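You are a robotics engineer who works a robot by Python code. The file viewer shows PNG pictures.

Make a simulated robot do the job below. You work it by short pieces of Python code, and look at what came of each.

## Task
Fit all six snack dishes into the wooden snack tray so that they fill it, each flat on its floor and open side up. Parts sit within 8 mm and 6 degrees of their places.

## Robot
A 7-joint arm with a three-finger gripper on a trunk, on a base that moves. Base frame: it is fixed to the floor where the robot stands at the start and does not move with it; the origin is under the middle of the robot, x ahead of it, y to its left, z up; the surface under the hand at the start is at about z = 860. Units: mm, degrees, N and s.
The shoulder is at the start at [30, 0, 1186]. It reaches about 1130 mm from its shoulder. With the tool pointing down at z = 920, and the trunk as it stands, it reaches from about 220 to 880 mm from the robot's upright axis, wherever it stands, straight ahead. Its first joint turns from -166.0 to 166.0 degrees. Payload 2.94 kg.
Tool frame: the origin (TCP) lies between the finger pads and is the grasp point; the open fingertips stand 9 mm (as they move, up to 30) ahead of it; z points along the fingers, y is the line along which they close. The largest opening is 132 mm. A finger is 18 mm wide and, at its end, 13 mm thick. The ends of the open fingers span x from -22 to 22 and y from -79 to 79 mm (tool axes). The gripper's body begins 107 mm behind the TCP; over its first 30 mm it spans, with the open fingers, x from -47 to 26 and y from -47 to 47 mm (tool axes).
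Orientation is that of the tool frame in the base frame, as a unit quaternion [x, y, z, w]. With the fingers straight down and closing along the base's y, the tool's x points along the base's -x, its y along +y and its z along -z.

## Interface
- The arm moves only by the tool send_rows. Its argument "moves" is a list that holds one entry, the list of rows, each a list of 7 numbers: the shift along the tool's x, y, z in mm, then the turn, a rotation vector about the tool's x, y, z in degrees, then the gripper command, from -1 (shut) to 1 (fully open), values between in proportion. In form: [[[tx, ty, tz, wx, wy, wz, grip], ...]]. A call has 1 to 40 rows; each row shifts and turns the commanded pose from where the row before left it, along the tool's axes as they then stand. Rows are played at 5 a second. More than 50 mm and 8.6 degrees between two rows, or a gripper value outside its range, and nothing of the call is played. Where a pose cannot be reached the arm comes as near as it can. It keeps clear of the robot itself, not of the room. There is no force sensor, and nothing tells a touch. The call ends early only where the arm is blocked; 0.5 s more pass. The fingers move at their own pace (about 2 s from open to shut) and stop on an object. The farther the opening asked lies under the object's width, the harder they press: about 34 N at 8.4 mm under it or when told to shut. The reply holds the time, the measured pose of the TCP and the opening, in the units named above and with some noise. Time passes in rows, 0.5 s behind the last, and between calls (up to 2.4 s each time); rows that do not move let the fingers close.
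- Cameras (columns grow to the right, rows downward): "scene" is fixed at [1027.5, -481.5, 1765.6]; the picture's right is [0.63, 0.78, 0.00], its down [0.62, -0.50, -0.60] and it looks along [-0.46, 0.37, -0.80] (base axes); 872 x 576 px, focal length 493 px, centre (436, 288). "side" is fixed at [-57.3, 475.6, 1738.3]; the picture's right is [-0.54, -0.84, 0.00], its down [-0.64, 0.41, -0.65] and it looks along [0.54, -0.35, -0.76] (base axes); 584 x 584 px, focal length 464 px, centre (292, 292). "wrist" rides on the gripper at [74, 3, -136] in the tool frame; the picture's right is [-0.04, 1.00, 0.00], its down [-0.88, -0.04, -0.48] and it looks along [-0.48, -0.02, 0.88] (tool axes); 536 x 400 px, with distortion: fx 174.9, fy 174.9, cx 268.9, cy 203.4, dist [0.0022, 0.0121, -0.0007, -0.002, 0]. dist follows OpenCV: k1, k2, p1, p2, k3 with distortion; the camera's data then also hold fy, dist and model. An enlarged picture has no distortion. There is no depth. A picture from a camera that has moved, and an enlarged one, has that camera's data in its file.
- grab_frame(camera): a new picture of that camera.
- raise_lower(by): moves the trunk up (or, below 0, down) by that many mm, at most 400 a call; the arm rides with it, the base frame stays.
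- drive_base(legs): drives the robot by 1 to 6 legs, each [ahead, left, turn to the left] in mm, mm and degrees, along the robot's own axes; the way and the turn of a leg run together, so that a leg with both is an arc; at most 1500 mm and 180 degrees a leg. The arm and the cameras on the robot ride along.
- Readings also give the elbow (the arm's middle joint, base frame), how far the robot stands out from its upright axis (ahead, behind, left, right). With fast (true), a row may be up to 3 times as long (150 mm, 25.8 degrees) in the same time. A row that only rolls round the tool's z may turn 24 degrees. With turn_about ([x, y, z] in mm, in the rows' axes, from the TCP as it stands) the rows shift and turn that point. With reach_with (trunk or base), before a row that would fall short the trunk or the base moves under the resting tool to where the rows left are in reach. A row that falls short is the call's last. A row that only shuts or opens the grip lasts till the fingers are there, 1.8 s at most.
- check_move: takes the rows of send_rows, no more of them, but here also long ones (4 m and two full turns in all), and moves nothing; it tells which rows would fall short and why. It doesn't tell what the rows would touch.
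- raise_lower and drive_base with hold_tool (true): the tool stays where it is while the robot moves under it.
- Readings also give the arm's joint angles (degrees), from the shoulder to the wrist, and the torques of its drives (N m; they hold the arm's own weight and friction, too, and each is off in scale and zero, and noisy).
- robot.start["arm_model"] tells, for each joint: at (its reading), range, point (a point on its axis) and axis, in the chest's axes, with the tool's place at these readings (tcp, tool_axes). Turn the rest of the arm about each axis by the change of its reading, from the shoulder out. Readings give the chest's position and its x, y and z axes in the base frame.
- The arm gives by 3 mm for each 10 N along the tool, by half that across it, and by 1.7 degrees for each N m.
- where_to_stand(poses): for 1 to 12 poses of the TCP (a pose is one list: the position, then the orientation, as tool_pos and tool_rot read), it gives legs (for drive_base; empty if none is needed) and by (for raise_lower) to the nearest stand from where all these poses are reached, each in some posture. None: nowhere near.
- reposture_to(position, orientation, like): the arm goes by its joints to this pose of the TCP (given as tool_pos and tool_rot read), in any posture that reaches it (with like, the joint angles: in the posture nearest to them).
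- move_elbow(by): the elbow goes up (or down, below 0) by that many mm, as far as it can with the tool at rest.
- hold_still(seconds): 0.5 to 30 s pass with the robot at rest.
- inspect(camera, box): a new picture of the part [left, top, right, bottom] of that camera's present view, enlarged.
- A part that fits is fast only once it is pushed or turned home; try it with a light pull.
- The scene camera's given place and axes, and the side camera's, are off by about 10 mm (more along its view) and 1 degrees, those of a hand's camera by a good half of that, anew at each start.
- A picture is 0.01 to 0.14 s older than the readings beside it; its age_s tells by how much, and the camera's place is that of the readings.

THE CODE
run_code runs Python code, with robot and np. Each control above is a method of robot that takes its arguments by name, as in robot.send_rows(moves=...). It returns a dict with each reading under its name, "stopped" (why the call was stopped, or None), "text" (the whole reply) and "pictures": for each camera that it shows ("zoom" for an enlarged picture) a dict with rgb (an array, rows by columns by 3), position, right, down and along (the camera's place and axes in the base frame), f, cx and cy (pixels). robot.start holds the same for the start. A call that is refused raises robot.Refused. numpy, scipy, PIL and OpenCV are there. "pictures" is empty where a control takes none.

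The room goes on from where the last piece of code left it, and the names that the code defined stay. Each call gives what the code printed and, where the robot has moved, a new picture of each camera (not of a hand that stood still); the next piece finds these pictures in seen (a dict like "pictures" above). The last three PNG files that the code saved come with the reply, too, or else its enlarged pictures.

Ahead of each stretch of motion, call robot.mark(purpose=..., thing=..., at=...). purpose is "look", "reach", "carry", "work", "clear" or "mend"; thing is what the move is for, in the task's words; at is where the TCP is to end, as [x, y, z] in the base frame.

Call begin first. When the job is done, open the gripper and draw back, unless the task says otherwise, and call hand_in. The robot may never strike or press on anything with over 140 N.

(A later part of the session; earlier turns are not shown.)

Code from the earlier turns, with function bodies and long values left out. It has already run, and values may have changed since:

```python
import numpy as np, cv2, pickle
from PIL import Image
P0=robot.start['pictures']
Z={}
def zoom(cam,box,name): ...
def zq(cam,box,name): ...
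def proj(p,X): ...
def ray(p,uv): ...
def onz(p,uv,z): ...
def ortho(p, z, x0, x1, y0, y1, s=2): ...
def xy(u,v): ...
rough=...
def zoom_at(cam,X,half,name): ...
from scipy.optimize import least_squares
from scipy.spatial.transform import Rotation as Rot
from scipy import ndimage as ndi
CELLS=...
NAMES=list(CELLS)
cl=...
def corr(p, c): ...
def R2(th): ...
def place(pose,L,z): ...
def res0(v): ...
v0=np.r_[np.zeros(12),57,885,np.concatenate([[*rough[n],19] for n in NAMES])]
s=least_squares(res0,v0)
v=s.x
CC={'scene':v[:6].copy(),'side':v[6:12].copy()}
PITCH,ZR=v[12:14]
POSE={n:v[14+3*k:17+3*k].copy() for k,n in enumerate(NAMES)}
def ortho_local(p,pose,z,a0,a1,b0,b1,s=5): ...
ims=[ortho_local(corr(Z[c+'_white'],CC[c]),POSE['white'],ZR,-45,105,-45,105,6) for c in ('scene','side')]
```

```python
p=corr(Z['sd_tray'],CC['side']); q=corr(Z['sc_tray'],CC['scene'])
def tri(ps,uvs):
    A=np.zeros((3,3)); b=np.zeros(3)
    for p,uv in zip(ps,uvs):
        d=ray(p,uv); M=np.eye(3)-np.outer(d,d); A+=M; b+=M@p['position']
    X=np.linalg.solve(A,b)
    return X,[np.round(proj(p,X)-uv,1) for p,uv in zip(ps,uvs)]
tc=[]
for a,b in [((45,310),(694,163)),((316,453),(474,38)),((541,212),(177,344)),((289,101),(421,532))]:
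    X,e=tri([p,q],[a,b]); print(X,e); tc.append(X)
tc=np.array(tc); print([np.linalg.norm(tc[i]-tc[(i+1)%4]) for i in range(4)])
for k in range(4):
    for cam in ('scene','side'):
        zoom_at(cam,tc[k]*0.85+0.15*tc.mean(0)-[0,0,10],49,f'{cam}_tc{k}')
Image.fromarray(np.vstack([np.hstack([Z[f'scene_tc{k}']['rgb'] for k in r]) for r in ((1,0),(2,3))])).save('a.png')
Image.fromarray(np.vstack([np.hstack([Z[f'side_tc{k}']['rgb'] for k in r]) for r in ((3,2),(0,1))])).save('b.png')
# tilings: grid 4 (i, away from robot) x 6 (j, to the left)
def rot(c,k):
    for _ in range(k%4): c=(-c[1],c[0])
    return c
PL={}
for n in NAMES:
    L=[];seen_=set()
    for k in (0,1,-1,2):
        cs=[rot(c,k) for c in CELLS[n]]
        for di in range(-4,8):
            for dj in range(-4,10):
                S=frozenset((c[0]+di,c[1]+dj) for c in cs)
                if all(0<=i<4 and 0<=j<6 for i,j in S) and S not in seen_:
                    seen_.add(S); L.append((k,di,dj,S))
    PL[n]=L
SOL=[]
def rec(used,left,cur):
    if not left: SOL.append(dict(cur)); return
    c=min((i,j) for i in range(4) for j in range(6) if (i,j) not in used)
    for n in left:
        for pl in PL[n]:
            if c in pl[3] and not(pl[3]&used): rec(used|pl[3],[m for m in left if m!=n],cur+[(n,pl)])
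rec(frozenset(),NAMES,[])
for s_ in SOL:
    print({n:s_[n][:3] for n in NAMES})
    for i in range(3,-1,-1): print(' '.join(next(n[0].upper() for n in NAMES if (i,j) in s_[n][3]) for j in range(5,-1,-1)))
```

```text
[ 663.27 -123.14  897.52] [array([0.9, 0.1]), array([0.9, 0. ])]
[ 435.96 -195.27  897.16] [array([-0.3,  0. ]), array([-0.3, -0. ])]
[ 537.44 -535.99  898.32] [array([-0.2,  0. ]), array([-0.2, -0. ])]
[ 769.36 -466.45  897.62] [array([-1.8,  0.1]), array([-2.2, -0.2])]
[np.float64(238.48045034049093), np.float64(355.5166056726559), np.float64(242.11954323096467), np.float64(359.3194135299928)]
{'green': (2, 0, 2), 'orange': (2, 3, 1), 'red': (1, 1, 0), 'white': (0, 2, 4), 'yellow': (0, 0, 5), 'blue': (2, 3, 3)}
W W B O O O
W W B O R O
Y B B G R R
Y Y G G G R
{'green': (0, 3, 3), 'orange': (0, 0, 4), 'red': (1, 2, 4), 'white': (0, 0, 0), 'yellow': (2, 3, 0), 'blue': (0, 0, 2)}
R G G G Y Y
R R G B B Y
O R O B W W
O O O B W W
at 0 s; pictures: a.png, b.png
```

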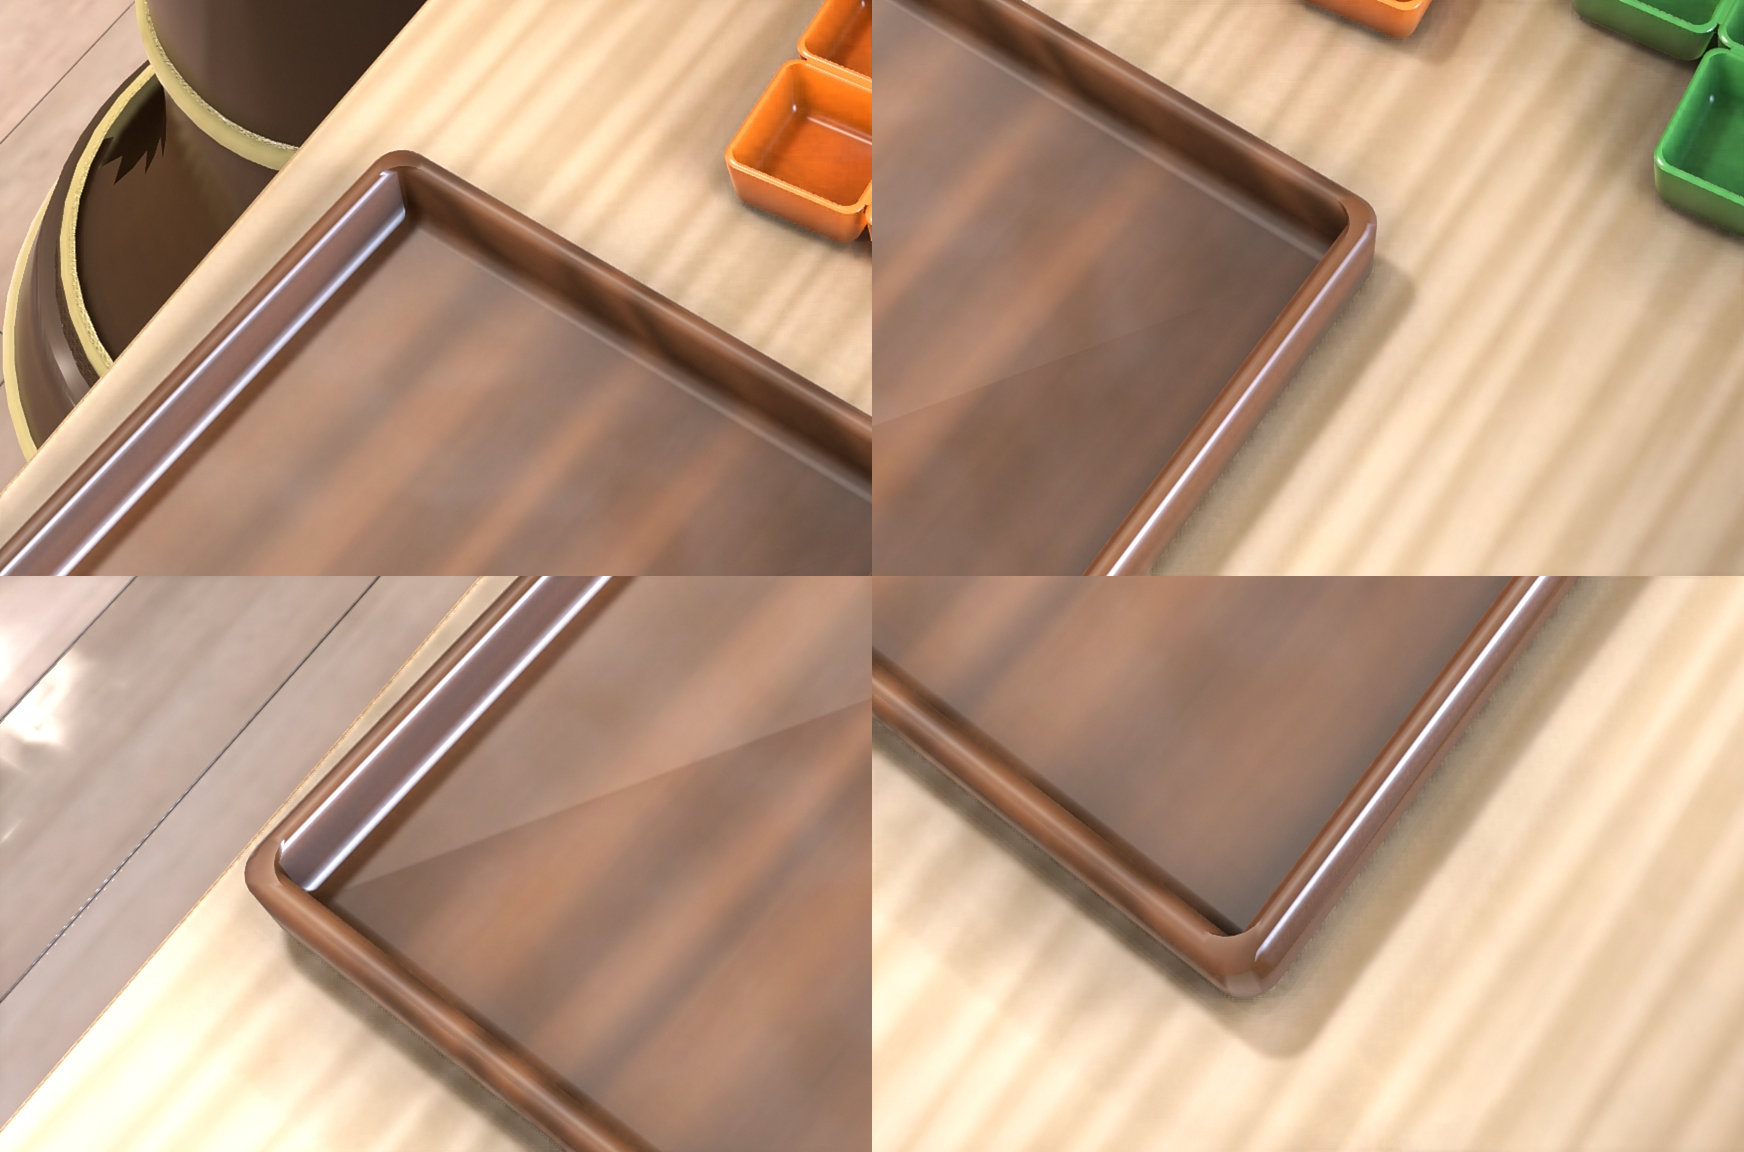

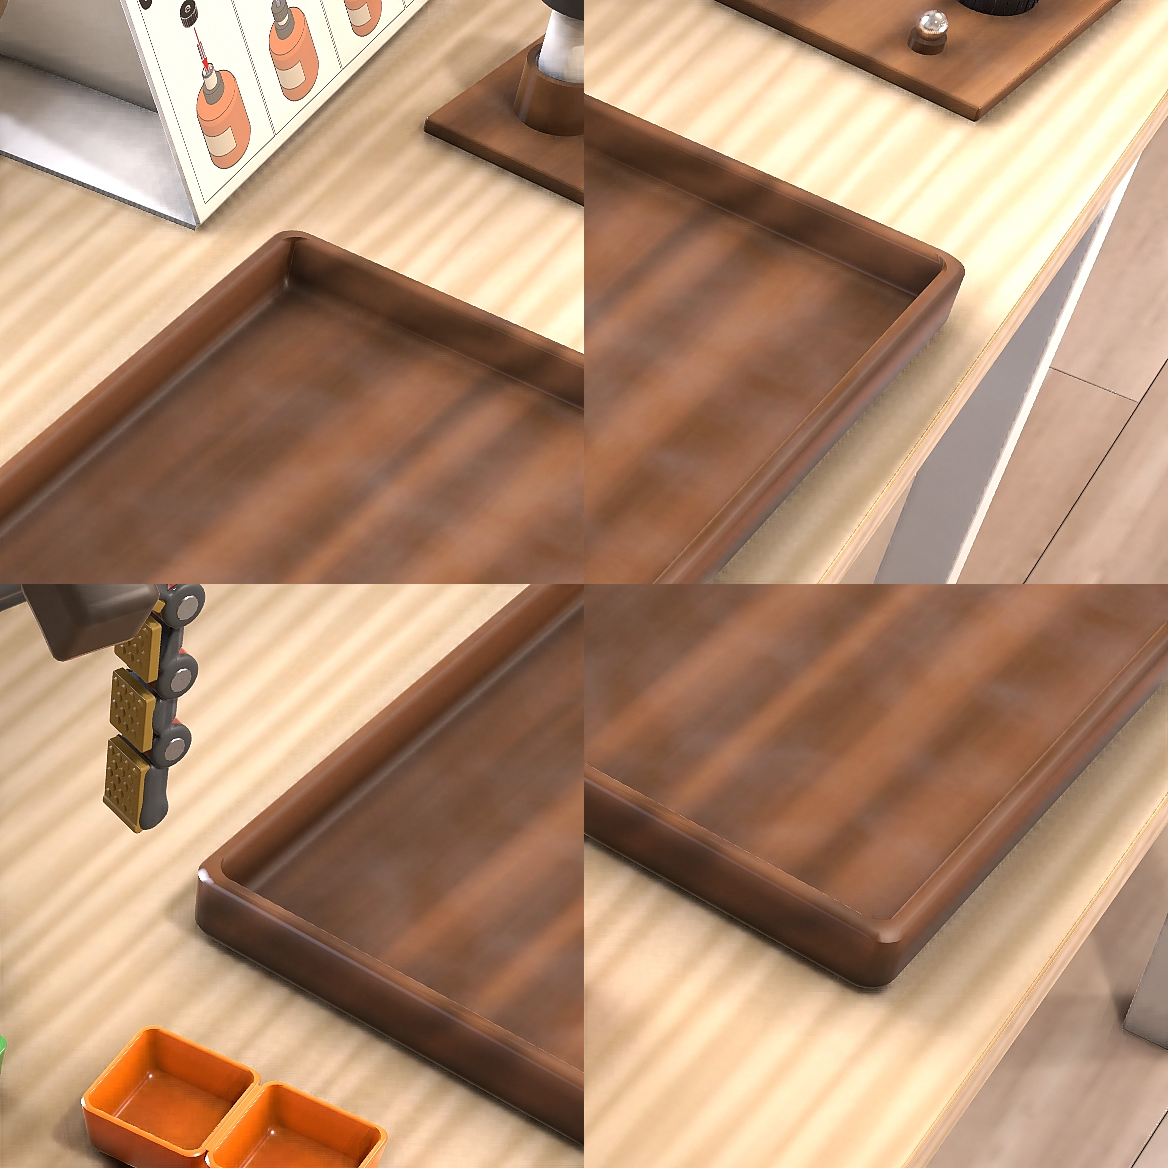

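```python
def rim_samples(n,m=5,span=18):
    # returns cell(2), normal(2), t, kind(0 outer,1 inner)
    out=[]
    cs=CELLS[n]
    for c in cs:
        for nn in ((1,0),(-1,0),(0,1),(0,-1)):
            nb=(c[0]+nn[0],c[1]+nn[1]) in cs
            for t in np.linspace(-span,span,m):
                out.append((*c,*nn,t,1))
                if not nb: out.append((*c,*nn,t,0))
    return np.array(out,float)
RS={n:rim_samples(n) for n in NAMES}
def rim_local(S,pitch,ho,hi,dt=0):
    h=np.where(S[:,5]==1,hi,ho)
    tang=np.stack([-S[:,3],S[:,2]],1)
    return S[:,:2]*pitch+S[:,2:4]*h[:,None]+tang*(S[:,4:5]+dt)
def samp(img,uv):
    uv=(uv-0.5).astype(np.float32)   # pixel centres at +0.5
    sh=uv.shape[:-1]
    o=cv2.remap(img,uv[...,0].reshape(sh[0],-1),uv[...,1].reshape(sh[0],-1),cv2.INTER_LINEAR,borderMode=cv2.BORDER_REPLICATE)
    return o.reshape(*sh,-1)
def fimg(p,sig=0.8):
    return cv2.GaussianBlur(p['rgb'].astype(np.float32),(0,0),sig)
def find_edges(img,uv,tan,rng,tl=4,step=0.25):
    nrm=np.stack([-tan[:,1],tan[:,0]],1)
    rng=np.broadcast_to(np.asarray(rng,float),(len(uv),)); Rm=rng.max()
    ss=np.arange(-Rm-1,Rm+1+1e-6,step); ts=np.linspace(-tl,tl,9)
    G=uv[:,None,None,:]+ss[None,:,None,None]*nrm[:,None,None,:]+ts[None,None,:,None]*tan[:,None,None,:]
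    I=samp(img,G).mean(2)
    g=np.linalg.norm(ndi.gaussian_filter1d(I,0.5/step,axis=1,order=1),axis=-1)/step
    g2=np.where(np.abs(ss)[None]<=rng[:,None],g,0)
    k=np.clip(g2.argmax(1),1,len(ss)-2); i=np.arange(len(uv))
    a,b,c=g[i,k-1],g[i,k],g[i,k+1]
    ok=(b>=a)&(b>=c)
    d=ss[k]+step*np.clip(0.5*(a-c)/np.minimum(a-2*b+c,-1e-6),-1,1)
    H,W=img.shape[:2]
    ok&=(uv[:,0]>4)&(uv[:,0]<W-4)&(uv[:,1]>4)&(uv[:,1]<H-4)
    return uv+d[:,None]*nrm,nrm,b,ok
def rim_obs(p,img,n,pose,zr,dims,rmm,thr=3,tl=4):
    S=RS[n]
    X=place(pose,rim_local(S,*dims),zr); uv=proj(p,X)
    t=proj(p,place(pose,rim_local(S,*dims,dt=1),zr))-uv; t/=np.linalg.norm(t,axis=1,keepdims=True)
    dn=proj(p,place(pose,rim_local(S,dims[0],dims[1]+1,dims[2]+1),zr))-uv
    sc=np.abs(dn[:,0]*-t[:,1]+dn[:,1]*t[:,0])
    e,nr,g,ok=find_edges(img,uv,t,rmm*sc,tl=tl)
    ok&=g>thr
    return dict(n=n,S=S[ok],e=e[ok],nr=nr[ok],sc=sc[ok],g=g[ok])
FI={k:fimg(Z[k]) for k in Z}
DIMS=np.array([60.0,29.5,26.7])
def unpack(v): return {'scene':v[:6],'side':v[6:12]},v[12:15],v[15],{n:v[16+3*k:19+3*k] for k,n in enumerate(NAMES)}
v=np.r_[CC['scene'],CC['side'],DIMS,ZR,np.concatenate([POSE[n] for n in NAMES])]
for rmm in (1.8,1.4,1.2,1.0,0.8):
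    cs,dims,zr,ps=unpack(v)
    OBS=[]
    for cam in cs:
        for n in NAMES:
            key=cam+'_'+n
            o=rim_obs(corr(Z[key],cs[cam]),FI[key],n,ps[n],zr,dims,rmm); o['key']=key;o['cam']=cam; OBS.append(o)
    def res1(v):
        cs,dims,zr,ps=unpack(v); r=[]
        for o in OBS:
            uv=proj(corr(Z[o['key']],cs[o['cam']]),place(ps[o['n']],rim_local(o['S'],*dims),zr))
            r.append(((uv-o['e'])*o['nr']).sum(1)/0.5)
        r=np.concatenate(r); r=np.sign(r)*np.sqrt(np.log1p(r*r))
        return np.r_[r,cs['scene']/[7,7,12,.7,.7,.7],cs['side']/[7,7,12,.7,.7,.7],(zr-888)/5]
    s=least_squares(res1,v); v=s.x
    print(rmm,len(s.fun),np.median(np.abs(s.fun)),v[:16])
CC,DIMS,ZR,POSE=unpack(v.copy()); print(POSE)
def draw_piece(im,p,n,pose,zr,dims,col=(0,255,255),s=1):
    for c in CELLS[n]:
        for h,r in ((dims[1],8),(dims[2],5.2)):
            pts=[]
            for k in range(4):
                cx,cy=[(1,1),(-1,1),(-1,-1),(1,-1)][k]
                for a in np.radians(np.linspace(90*k,90*k+90,5)): pts.append((cx*(h-r)+r*np.cos(a),cy*(h-r)+r*np.sin(a)))
            uv=proj(p,place(pose,np.array(pts)+np.array(c)*dims[0],zr))*s-0.5
            cv2.polylines(im,[np.round(uv*16).astype(np.int32)],True,col,1,cv2.LINE_AA,4)
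ims=[]
for n in NAMES:
    im=Z['side_'+n]['rgb'].copy(); draw_piece(im,corr(Z['side_'+n],CC['side']),n,POSE[n],ZR,DIMS); ims.append(im)
Image.fromarray(np.vstack([np.hstack(ims[:3]),np.hstack(ims[3:])])).save('b.png')
ims=[]
for n in NAMES:
    im=Z['scene_'+n]['rgb'].copy(); draw_piece(im,corr(Z['scene_'+n],CC['scene']),n,POSE[n],ZR,DIMS); ims.append(im[:,140:724])
Image.fromarray(np.vstack([np.hstack(ims[:3]),np.hstack(ims[3:])])).save('a.png')
```

```text
1.8 1515 0.5406633658818079 [  2.09   0.17  -4.54  -0.45   0.82  -0.12   1.46   2.48   4.21   0.1   -0.03   0.16  60.06  29.53  26.65 889.06]
1.4 1516 0.5846962393995221 [  2.13   0.43  -4.74  -0.44   0.81  -0.11   1.44   2.71   3.95   0.12  -0.03   0.16  60.07  29.5   26.65 889.17]
1.2 1523 0.5650795918335175 [  2.13   0.4   -4.72  -0.44   0.81  -0.11   1.43   2.69   3.98   0.11  -0.03   0.16  60.07  29.51  26.65 889.17]
1.0 1534 0.5613296748404923 [  2.15   0.44  -4.78  -0.44   0.81  -0.11   1.44   2.76   4.07   0.12  -0.03   0.17  60.07  29.5   26.65 889.2 ]
0.8 1526 0.5471456332044061 [  2.14   0.38  -4.81  -0.44   0.81  -0.11   1.44   2.7    4.07   0.12  -0.03   0.17  60.07  29.51  26.65 889.16]
{'green': array([702.29,  72.25,  22.92]), 'orange': array([491.96,   1.32,  23.79]), 'red': array([530.73, 269.84,  25.32]), 'white': array([349.78, 151.69,  26.65]), 'yellow': array([282.64, 411.  ,  25.51]), 'blue': array([444.69, 520.06,  18.76])}
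at 0 s; pictures: b.png, a.png
```

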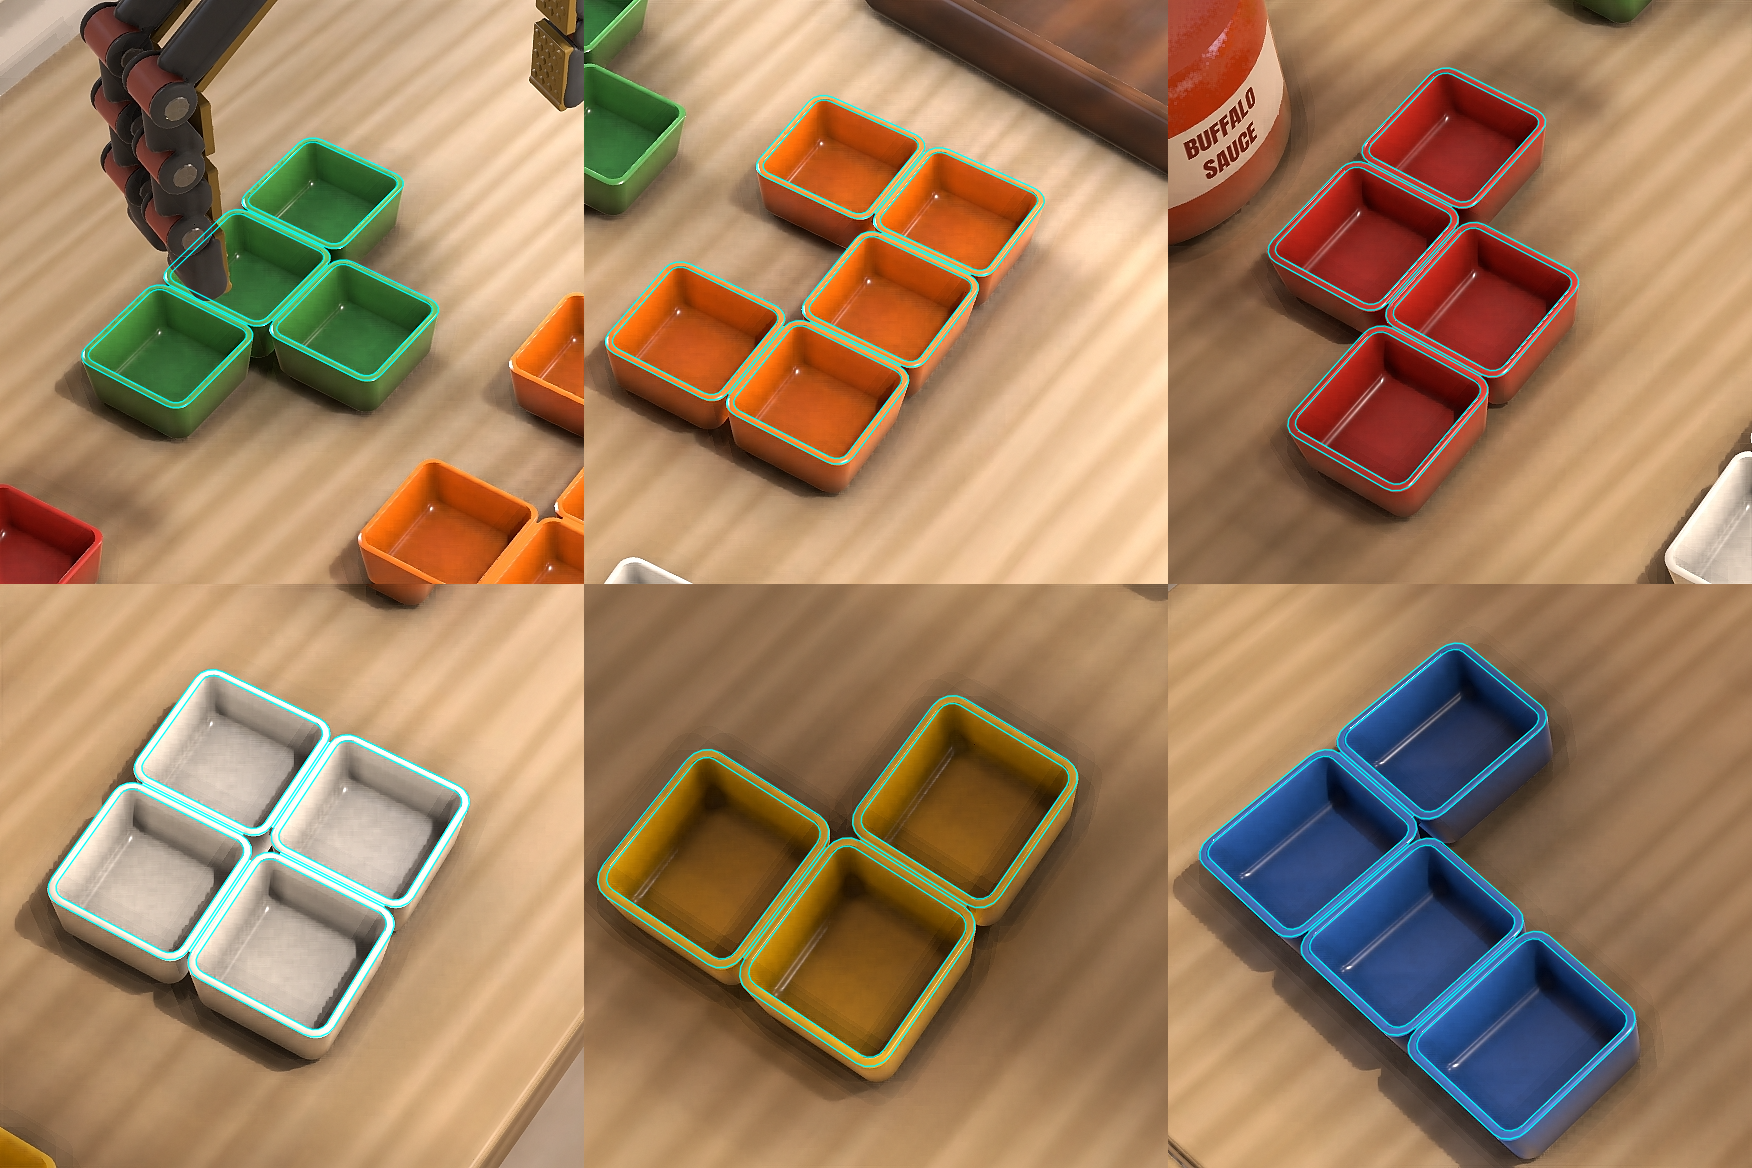

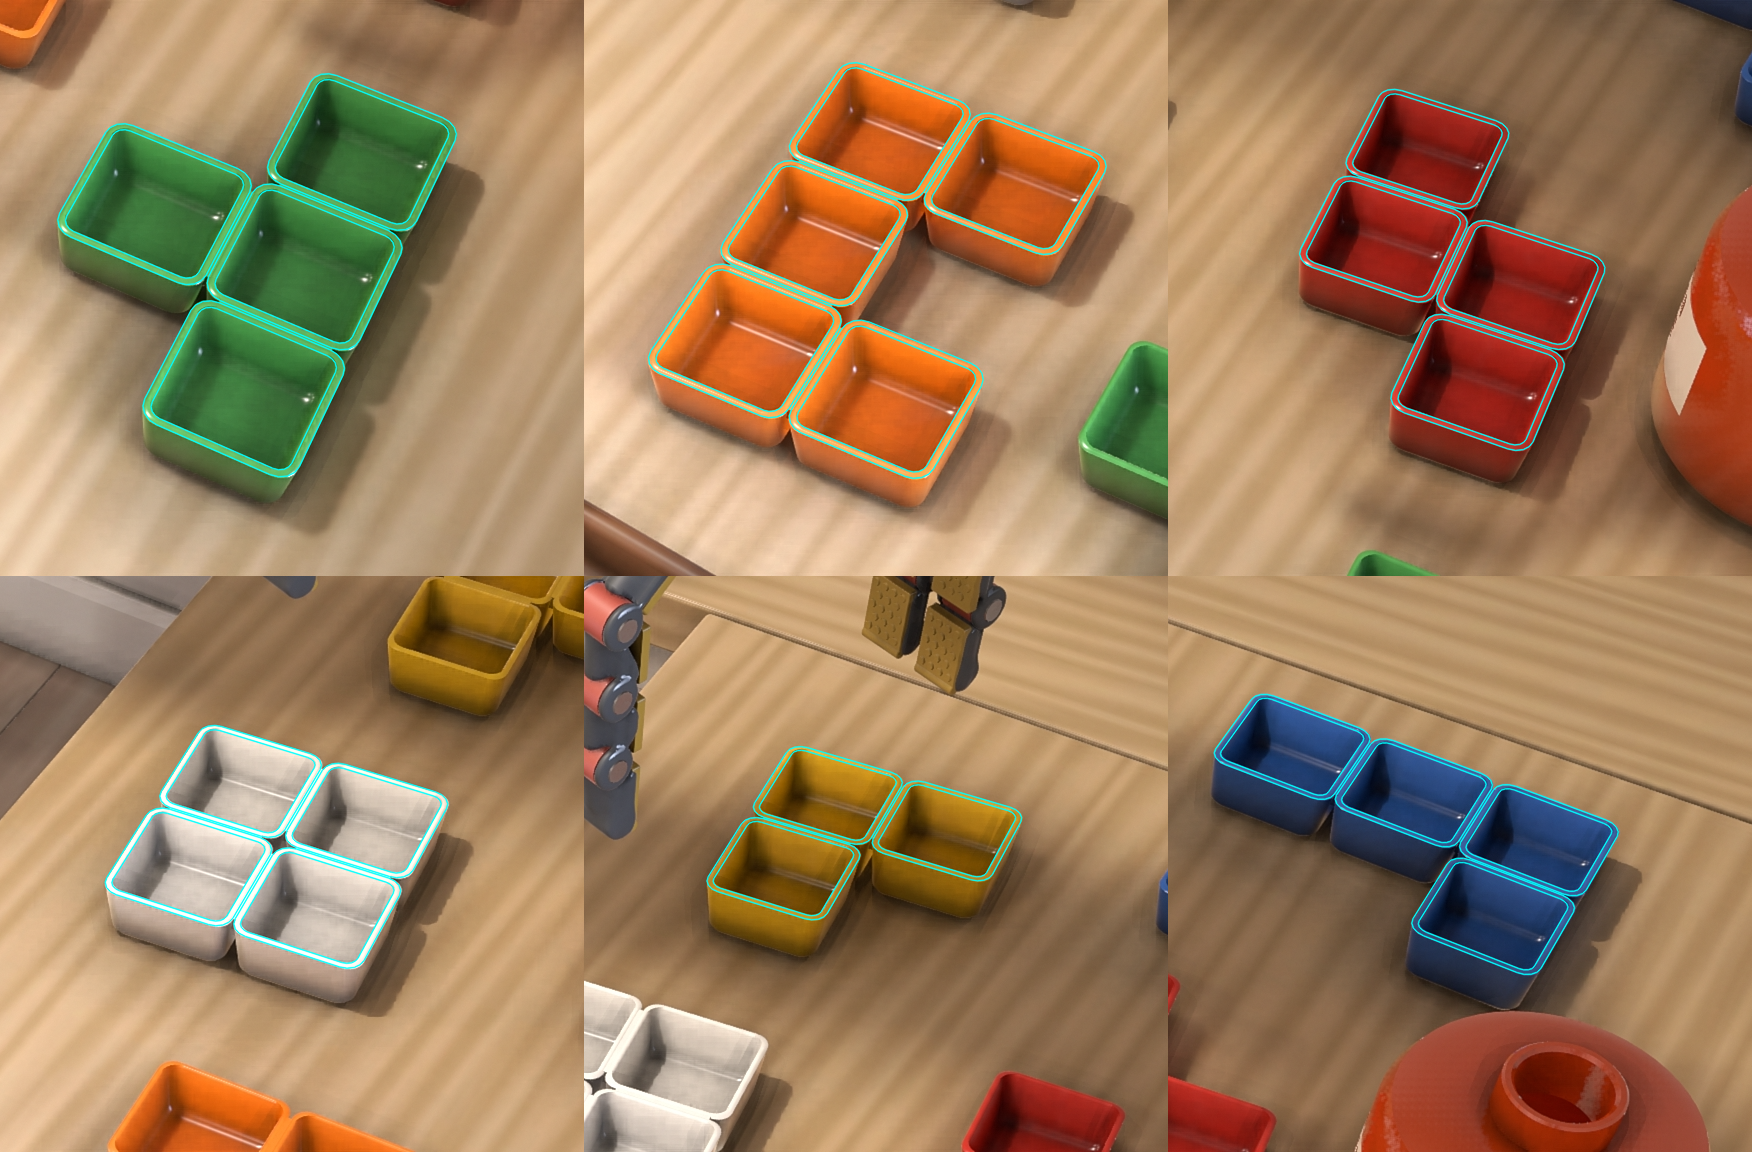

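```python
TR=np.array([*tc.mean(0)[:2],17.0]); ZT=897.5
ims=[]
for key,cam in (('sc_tray','scene'),('sd_tray','side')):
    im=ortho_local(corr(Z[key],CC[cam]),TR,ZT,-150,150,-220,220,3)
    for a in (-120,120):
        for b in (-180,180): cv2.drawMarker(im,(int((220-b)*3),int((150-a)*3)),(0,255,255),cv2.MARKER_CROSS,30,1)
    ims.append(im)
Image.fromarray(np.vstack(ims)).save('a.png')
def tool_of(r):
    return np.array(r['tool_pos'],float),Rot.from_quat(r['tool_rot']).as_matrix()
tp,tR=tool_of(robot.start)
ims=[]
for cam in ('scene','side'):
    p=zoom_at(cam,tp+tR@[0,0,-25],55,cam+'_g0'); q=corr(p,CC[cam]); im=cv2.resize(p['rgb'],None,fx=2,fy=2,interpolation=cv2.INTER_CUBIC)
    for x,y in ((-22,66),(-4,66),(4,66),(22,66),(-9,-66),(9,-66)):
        uv=proj(q,tp+tR@[x,y,9])*2; cv2.drawMarker(im,tuple(int(round(t)) for t in uv-0.5),(0,255,255),cv2.MARKER_CROSS,12,1)
    Image.fromarray(im).save(cam+'_g.png')
```

```text
at 0 s; pictures: a.png, scene_g.png, side_g.png
```

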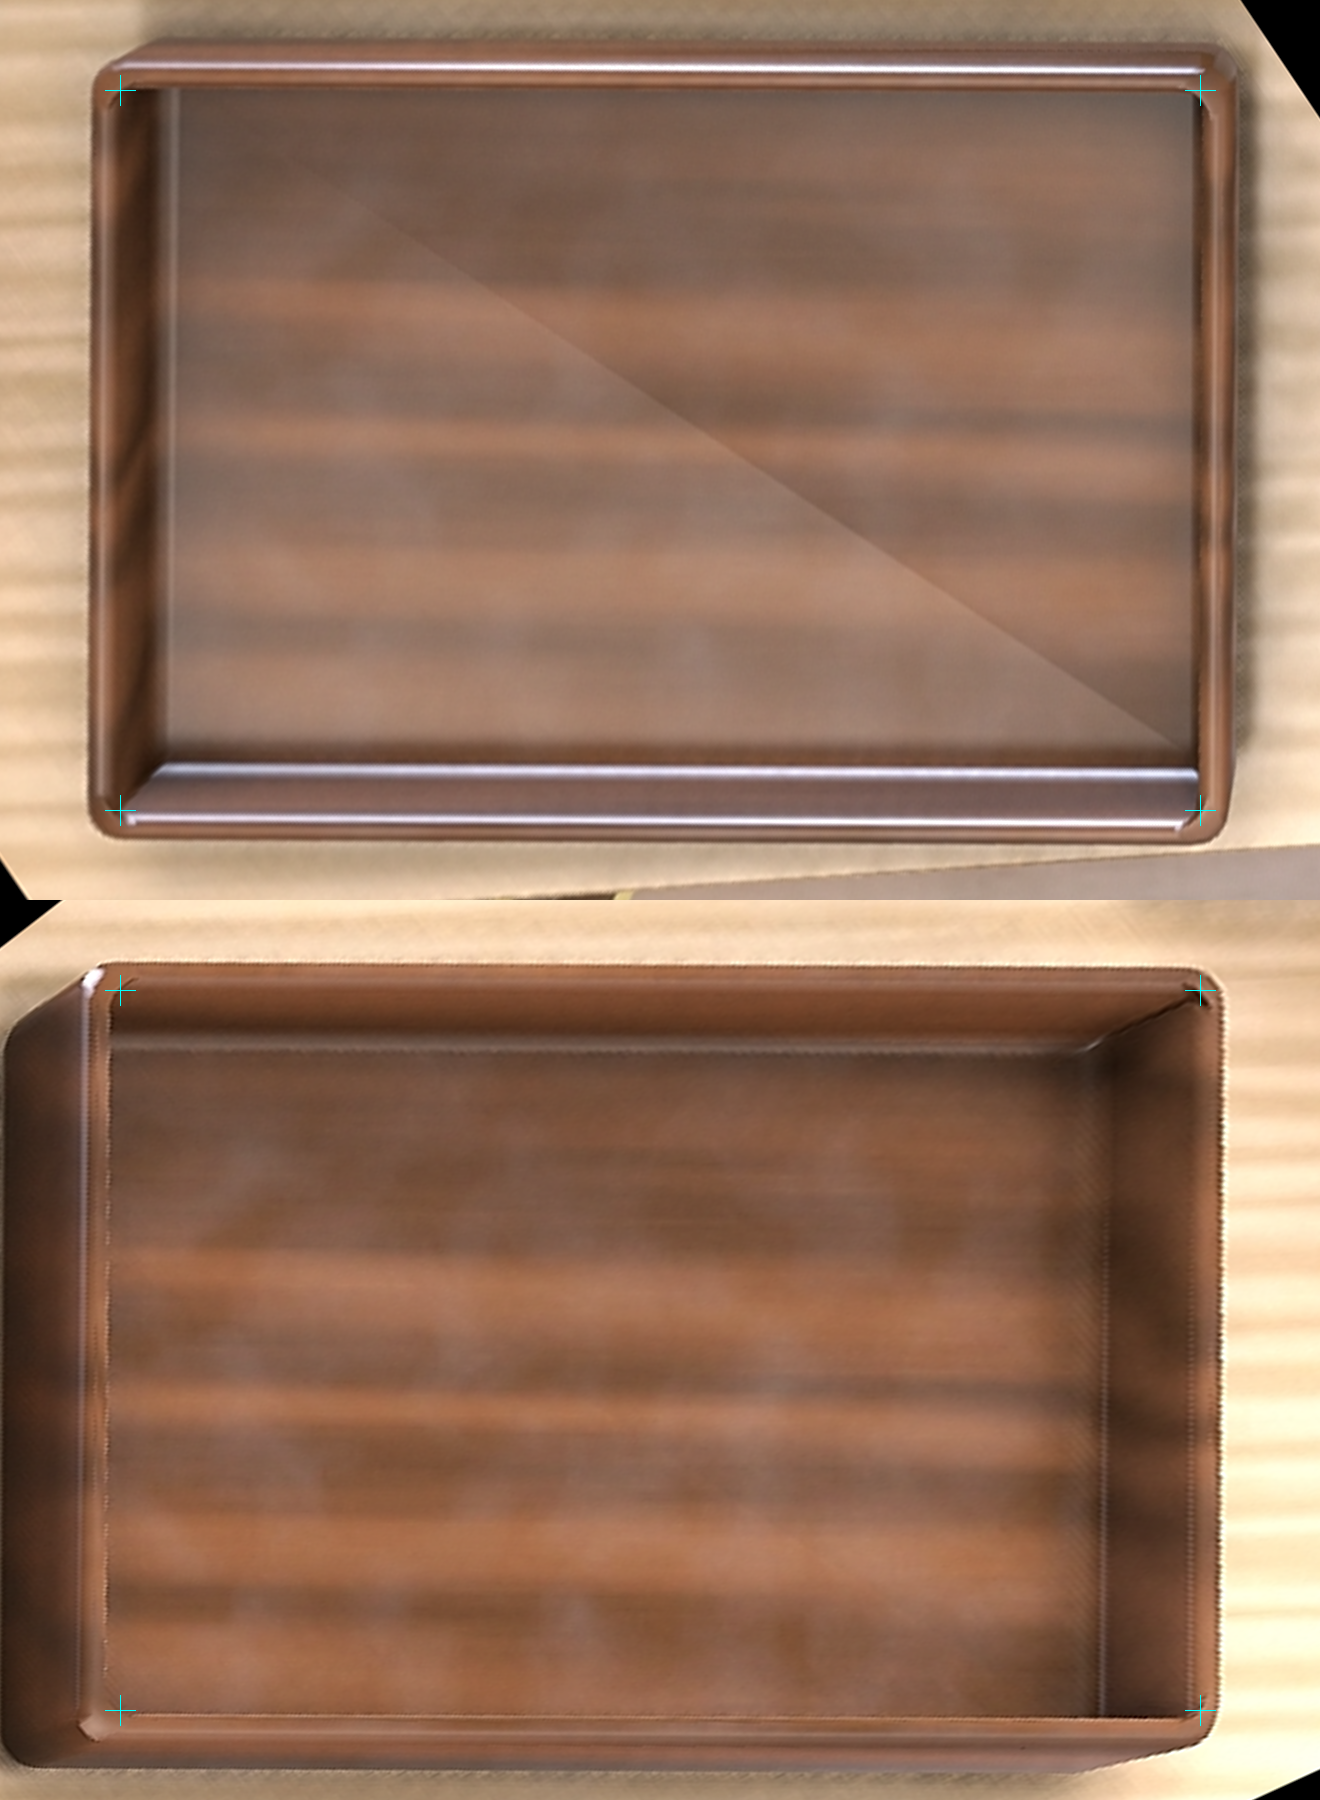

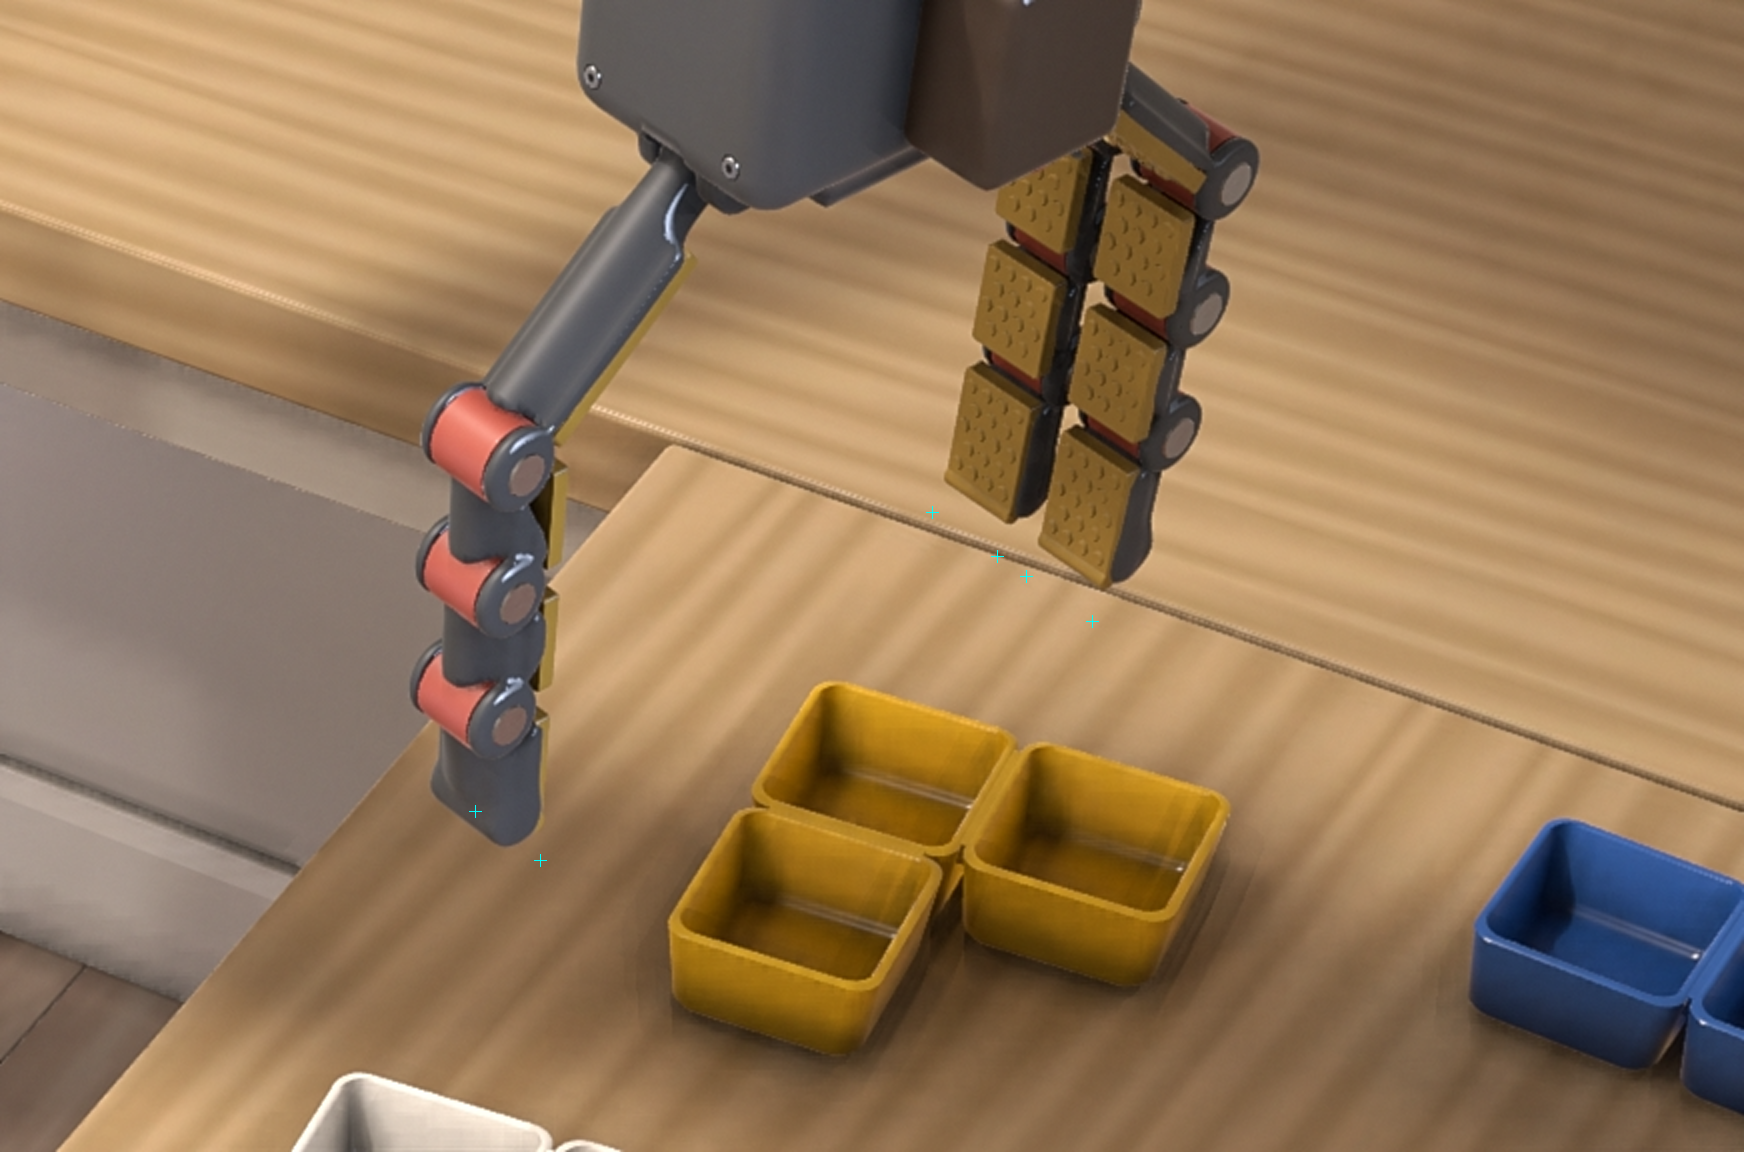

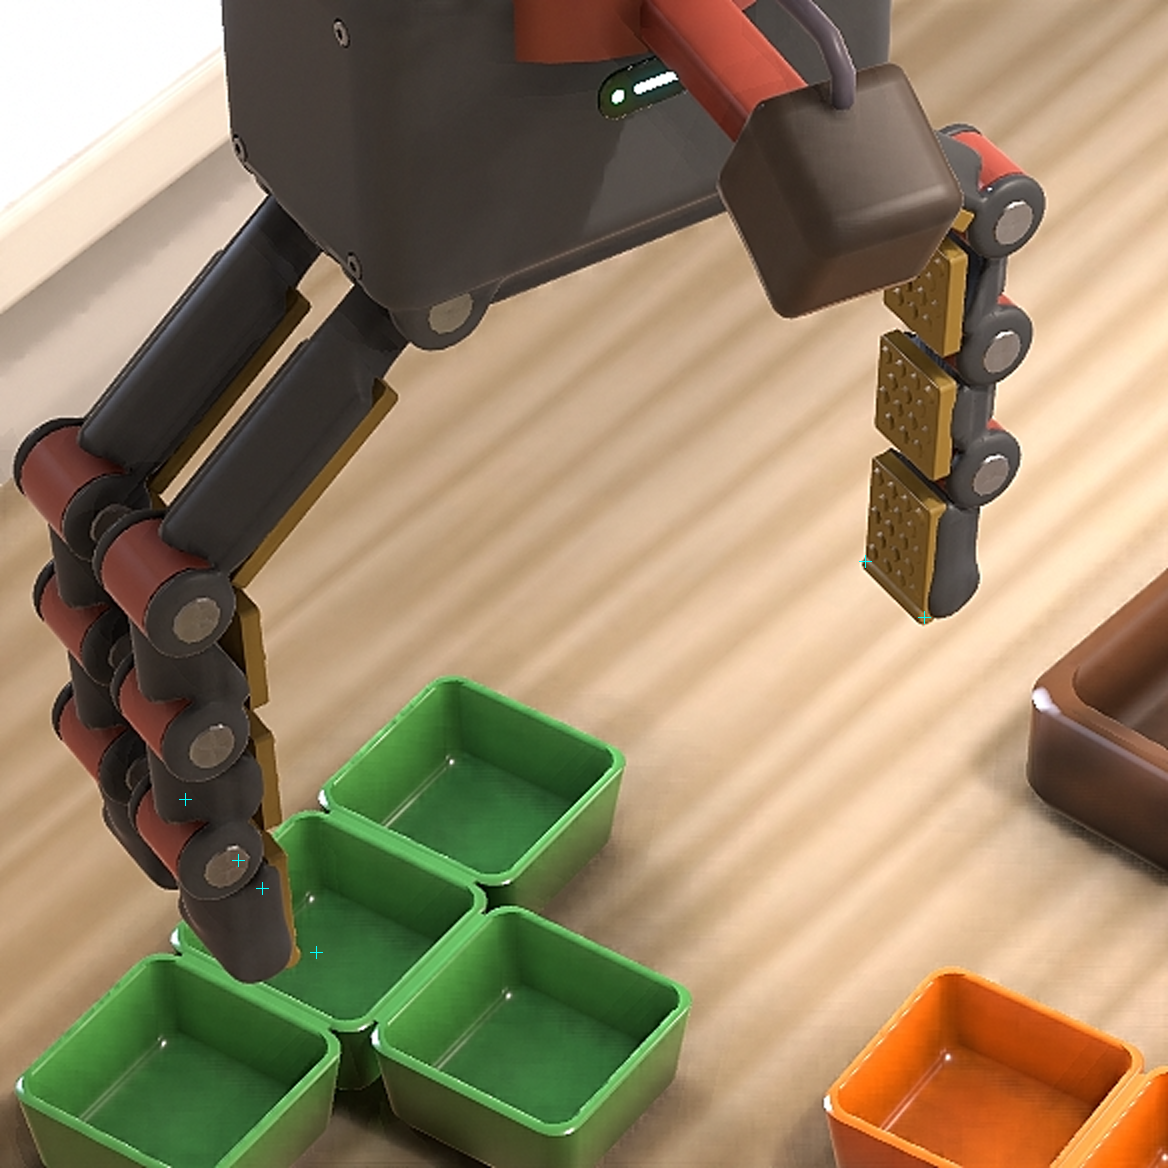

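```python
def rr(h,r,m=9):
    pts=[]
    for k in range(4):
        cx,cy=[(1,1),(-1,1),(-1,-1),(1,-1)][k]
        for a in np.radians(np.linspace(90*k,90*k+90,m)): pts.append((cx*(h-r)+r*np.cos(a),cy*(h-r)+r*np.sin(a)))
    return np.array(pts)
def poly(im,uv,col,closed=True):
    cv2.polylines(im,[np.round((uv-0.5)*16).astype(np.int32)],closed,col,1,cv2.LINE_AA,4)
ims=[]
for cam,n,c in (('scene','orange',(1,-1)),('side','orange',(1,1)),('scene','green',(-1,0)),('side','green',(-1,0))):
    p=corr(Z[cam+'_'+n],CC[cam]); s=3.5
    uv0=proj(p,place(POSE[n],np.array(c)*DIMS[0],ZR-15)); o=np.round(uv0-120).astype(int)
    im=cv2.resize(p['rgb'][o[1]:o[1]+240,o[0]:o[0]+240],None,fx=s,fy=s,interpolation=cv2.INTER_CUBIC)
    for dz,col in ((0,(0,255,255)),(-30,(0,0,255))):
        poly(im,(proj(p,place(POSE[n],rr(29.5,8)+np.array(c)*DIMS[0],ZR+dz))-o)*s,col)
    ims.append(im)
Image.fromarray(np.vstack([np.hstack(ims[:2]),np.hstack(ims[2:])])).save('a.png')
```

```text
Traceback (most recent call last):
  File "code10", line 14, in <module>
    im=cv2.resize(p['rgb'][o[1]:o[1]+240,o[0]:o[0]+240],None,fx=s,fy=s,interpolation=cv2.INTER_CUBIC)
cv2.error: OpenCV(4.12.0) /io/opencv/modules/imgproc/src/resize.cpp:4208: error: (-215:Assertion failed) !ssize.empty() in function 'resize'
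at 0 s; pictures: none, as the robot has not moved
```

```python
def crop(p,uv0,half,s):
    o=np.round(np.asarray(uv0)-half).astype(int)
    M=np.array([[s,0,(-o[0]+0.5)*s-0.5],[0,s,(-o[1]+0.5)*s-0.5]],float)
    return cv2.warpAffine(p['rgb'],M,(int(2*half*s),int(2*half*s)),flags=cv2.INTER_CUBIC),o
ims=[]
for cam,n,c in (('scene','orange',(1,-1)),('side','orange',(1,1)),('scene','green',(-1,0)),('side','green',(-1,0))):
    p=corr(Z[cam+'_'+n],CC[cam]); s=3.5
    im,o=crop(p,proj(p,place(POSE[n],np.array(c)*DIMS[0],ZR-15)),120,s)
    for dz,col in ((0,(0,255,255)),(-30,(0,0,255))):
        poly(im,(proj(p,place(POSE[n],rr(29.5,8)+np.array(c)*DIMS[0],ZR+dz))-o)*s,col)
    ims.append(im)
Image.fromarray(np.vstack([np.hstack(ims[:2]),np.hstack(ims[2:])])).save('a.png')
```

```text
at 0 s; pictures: a.png
```

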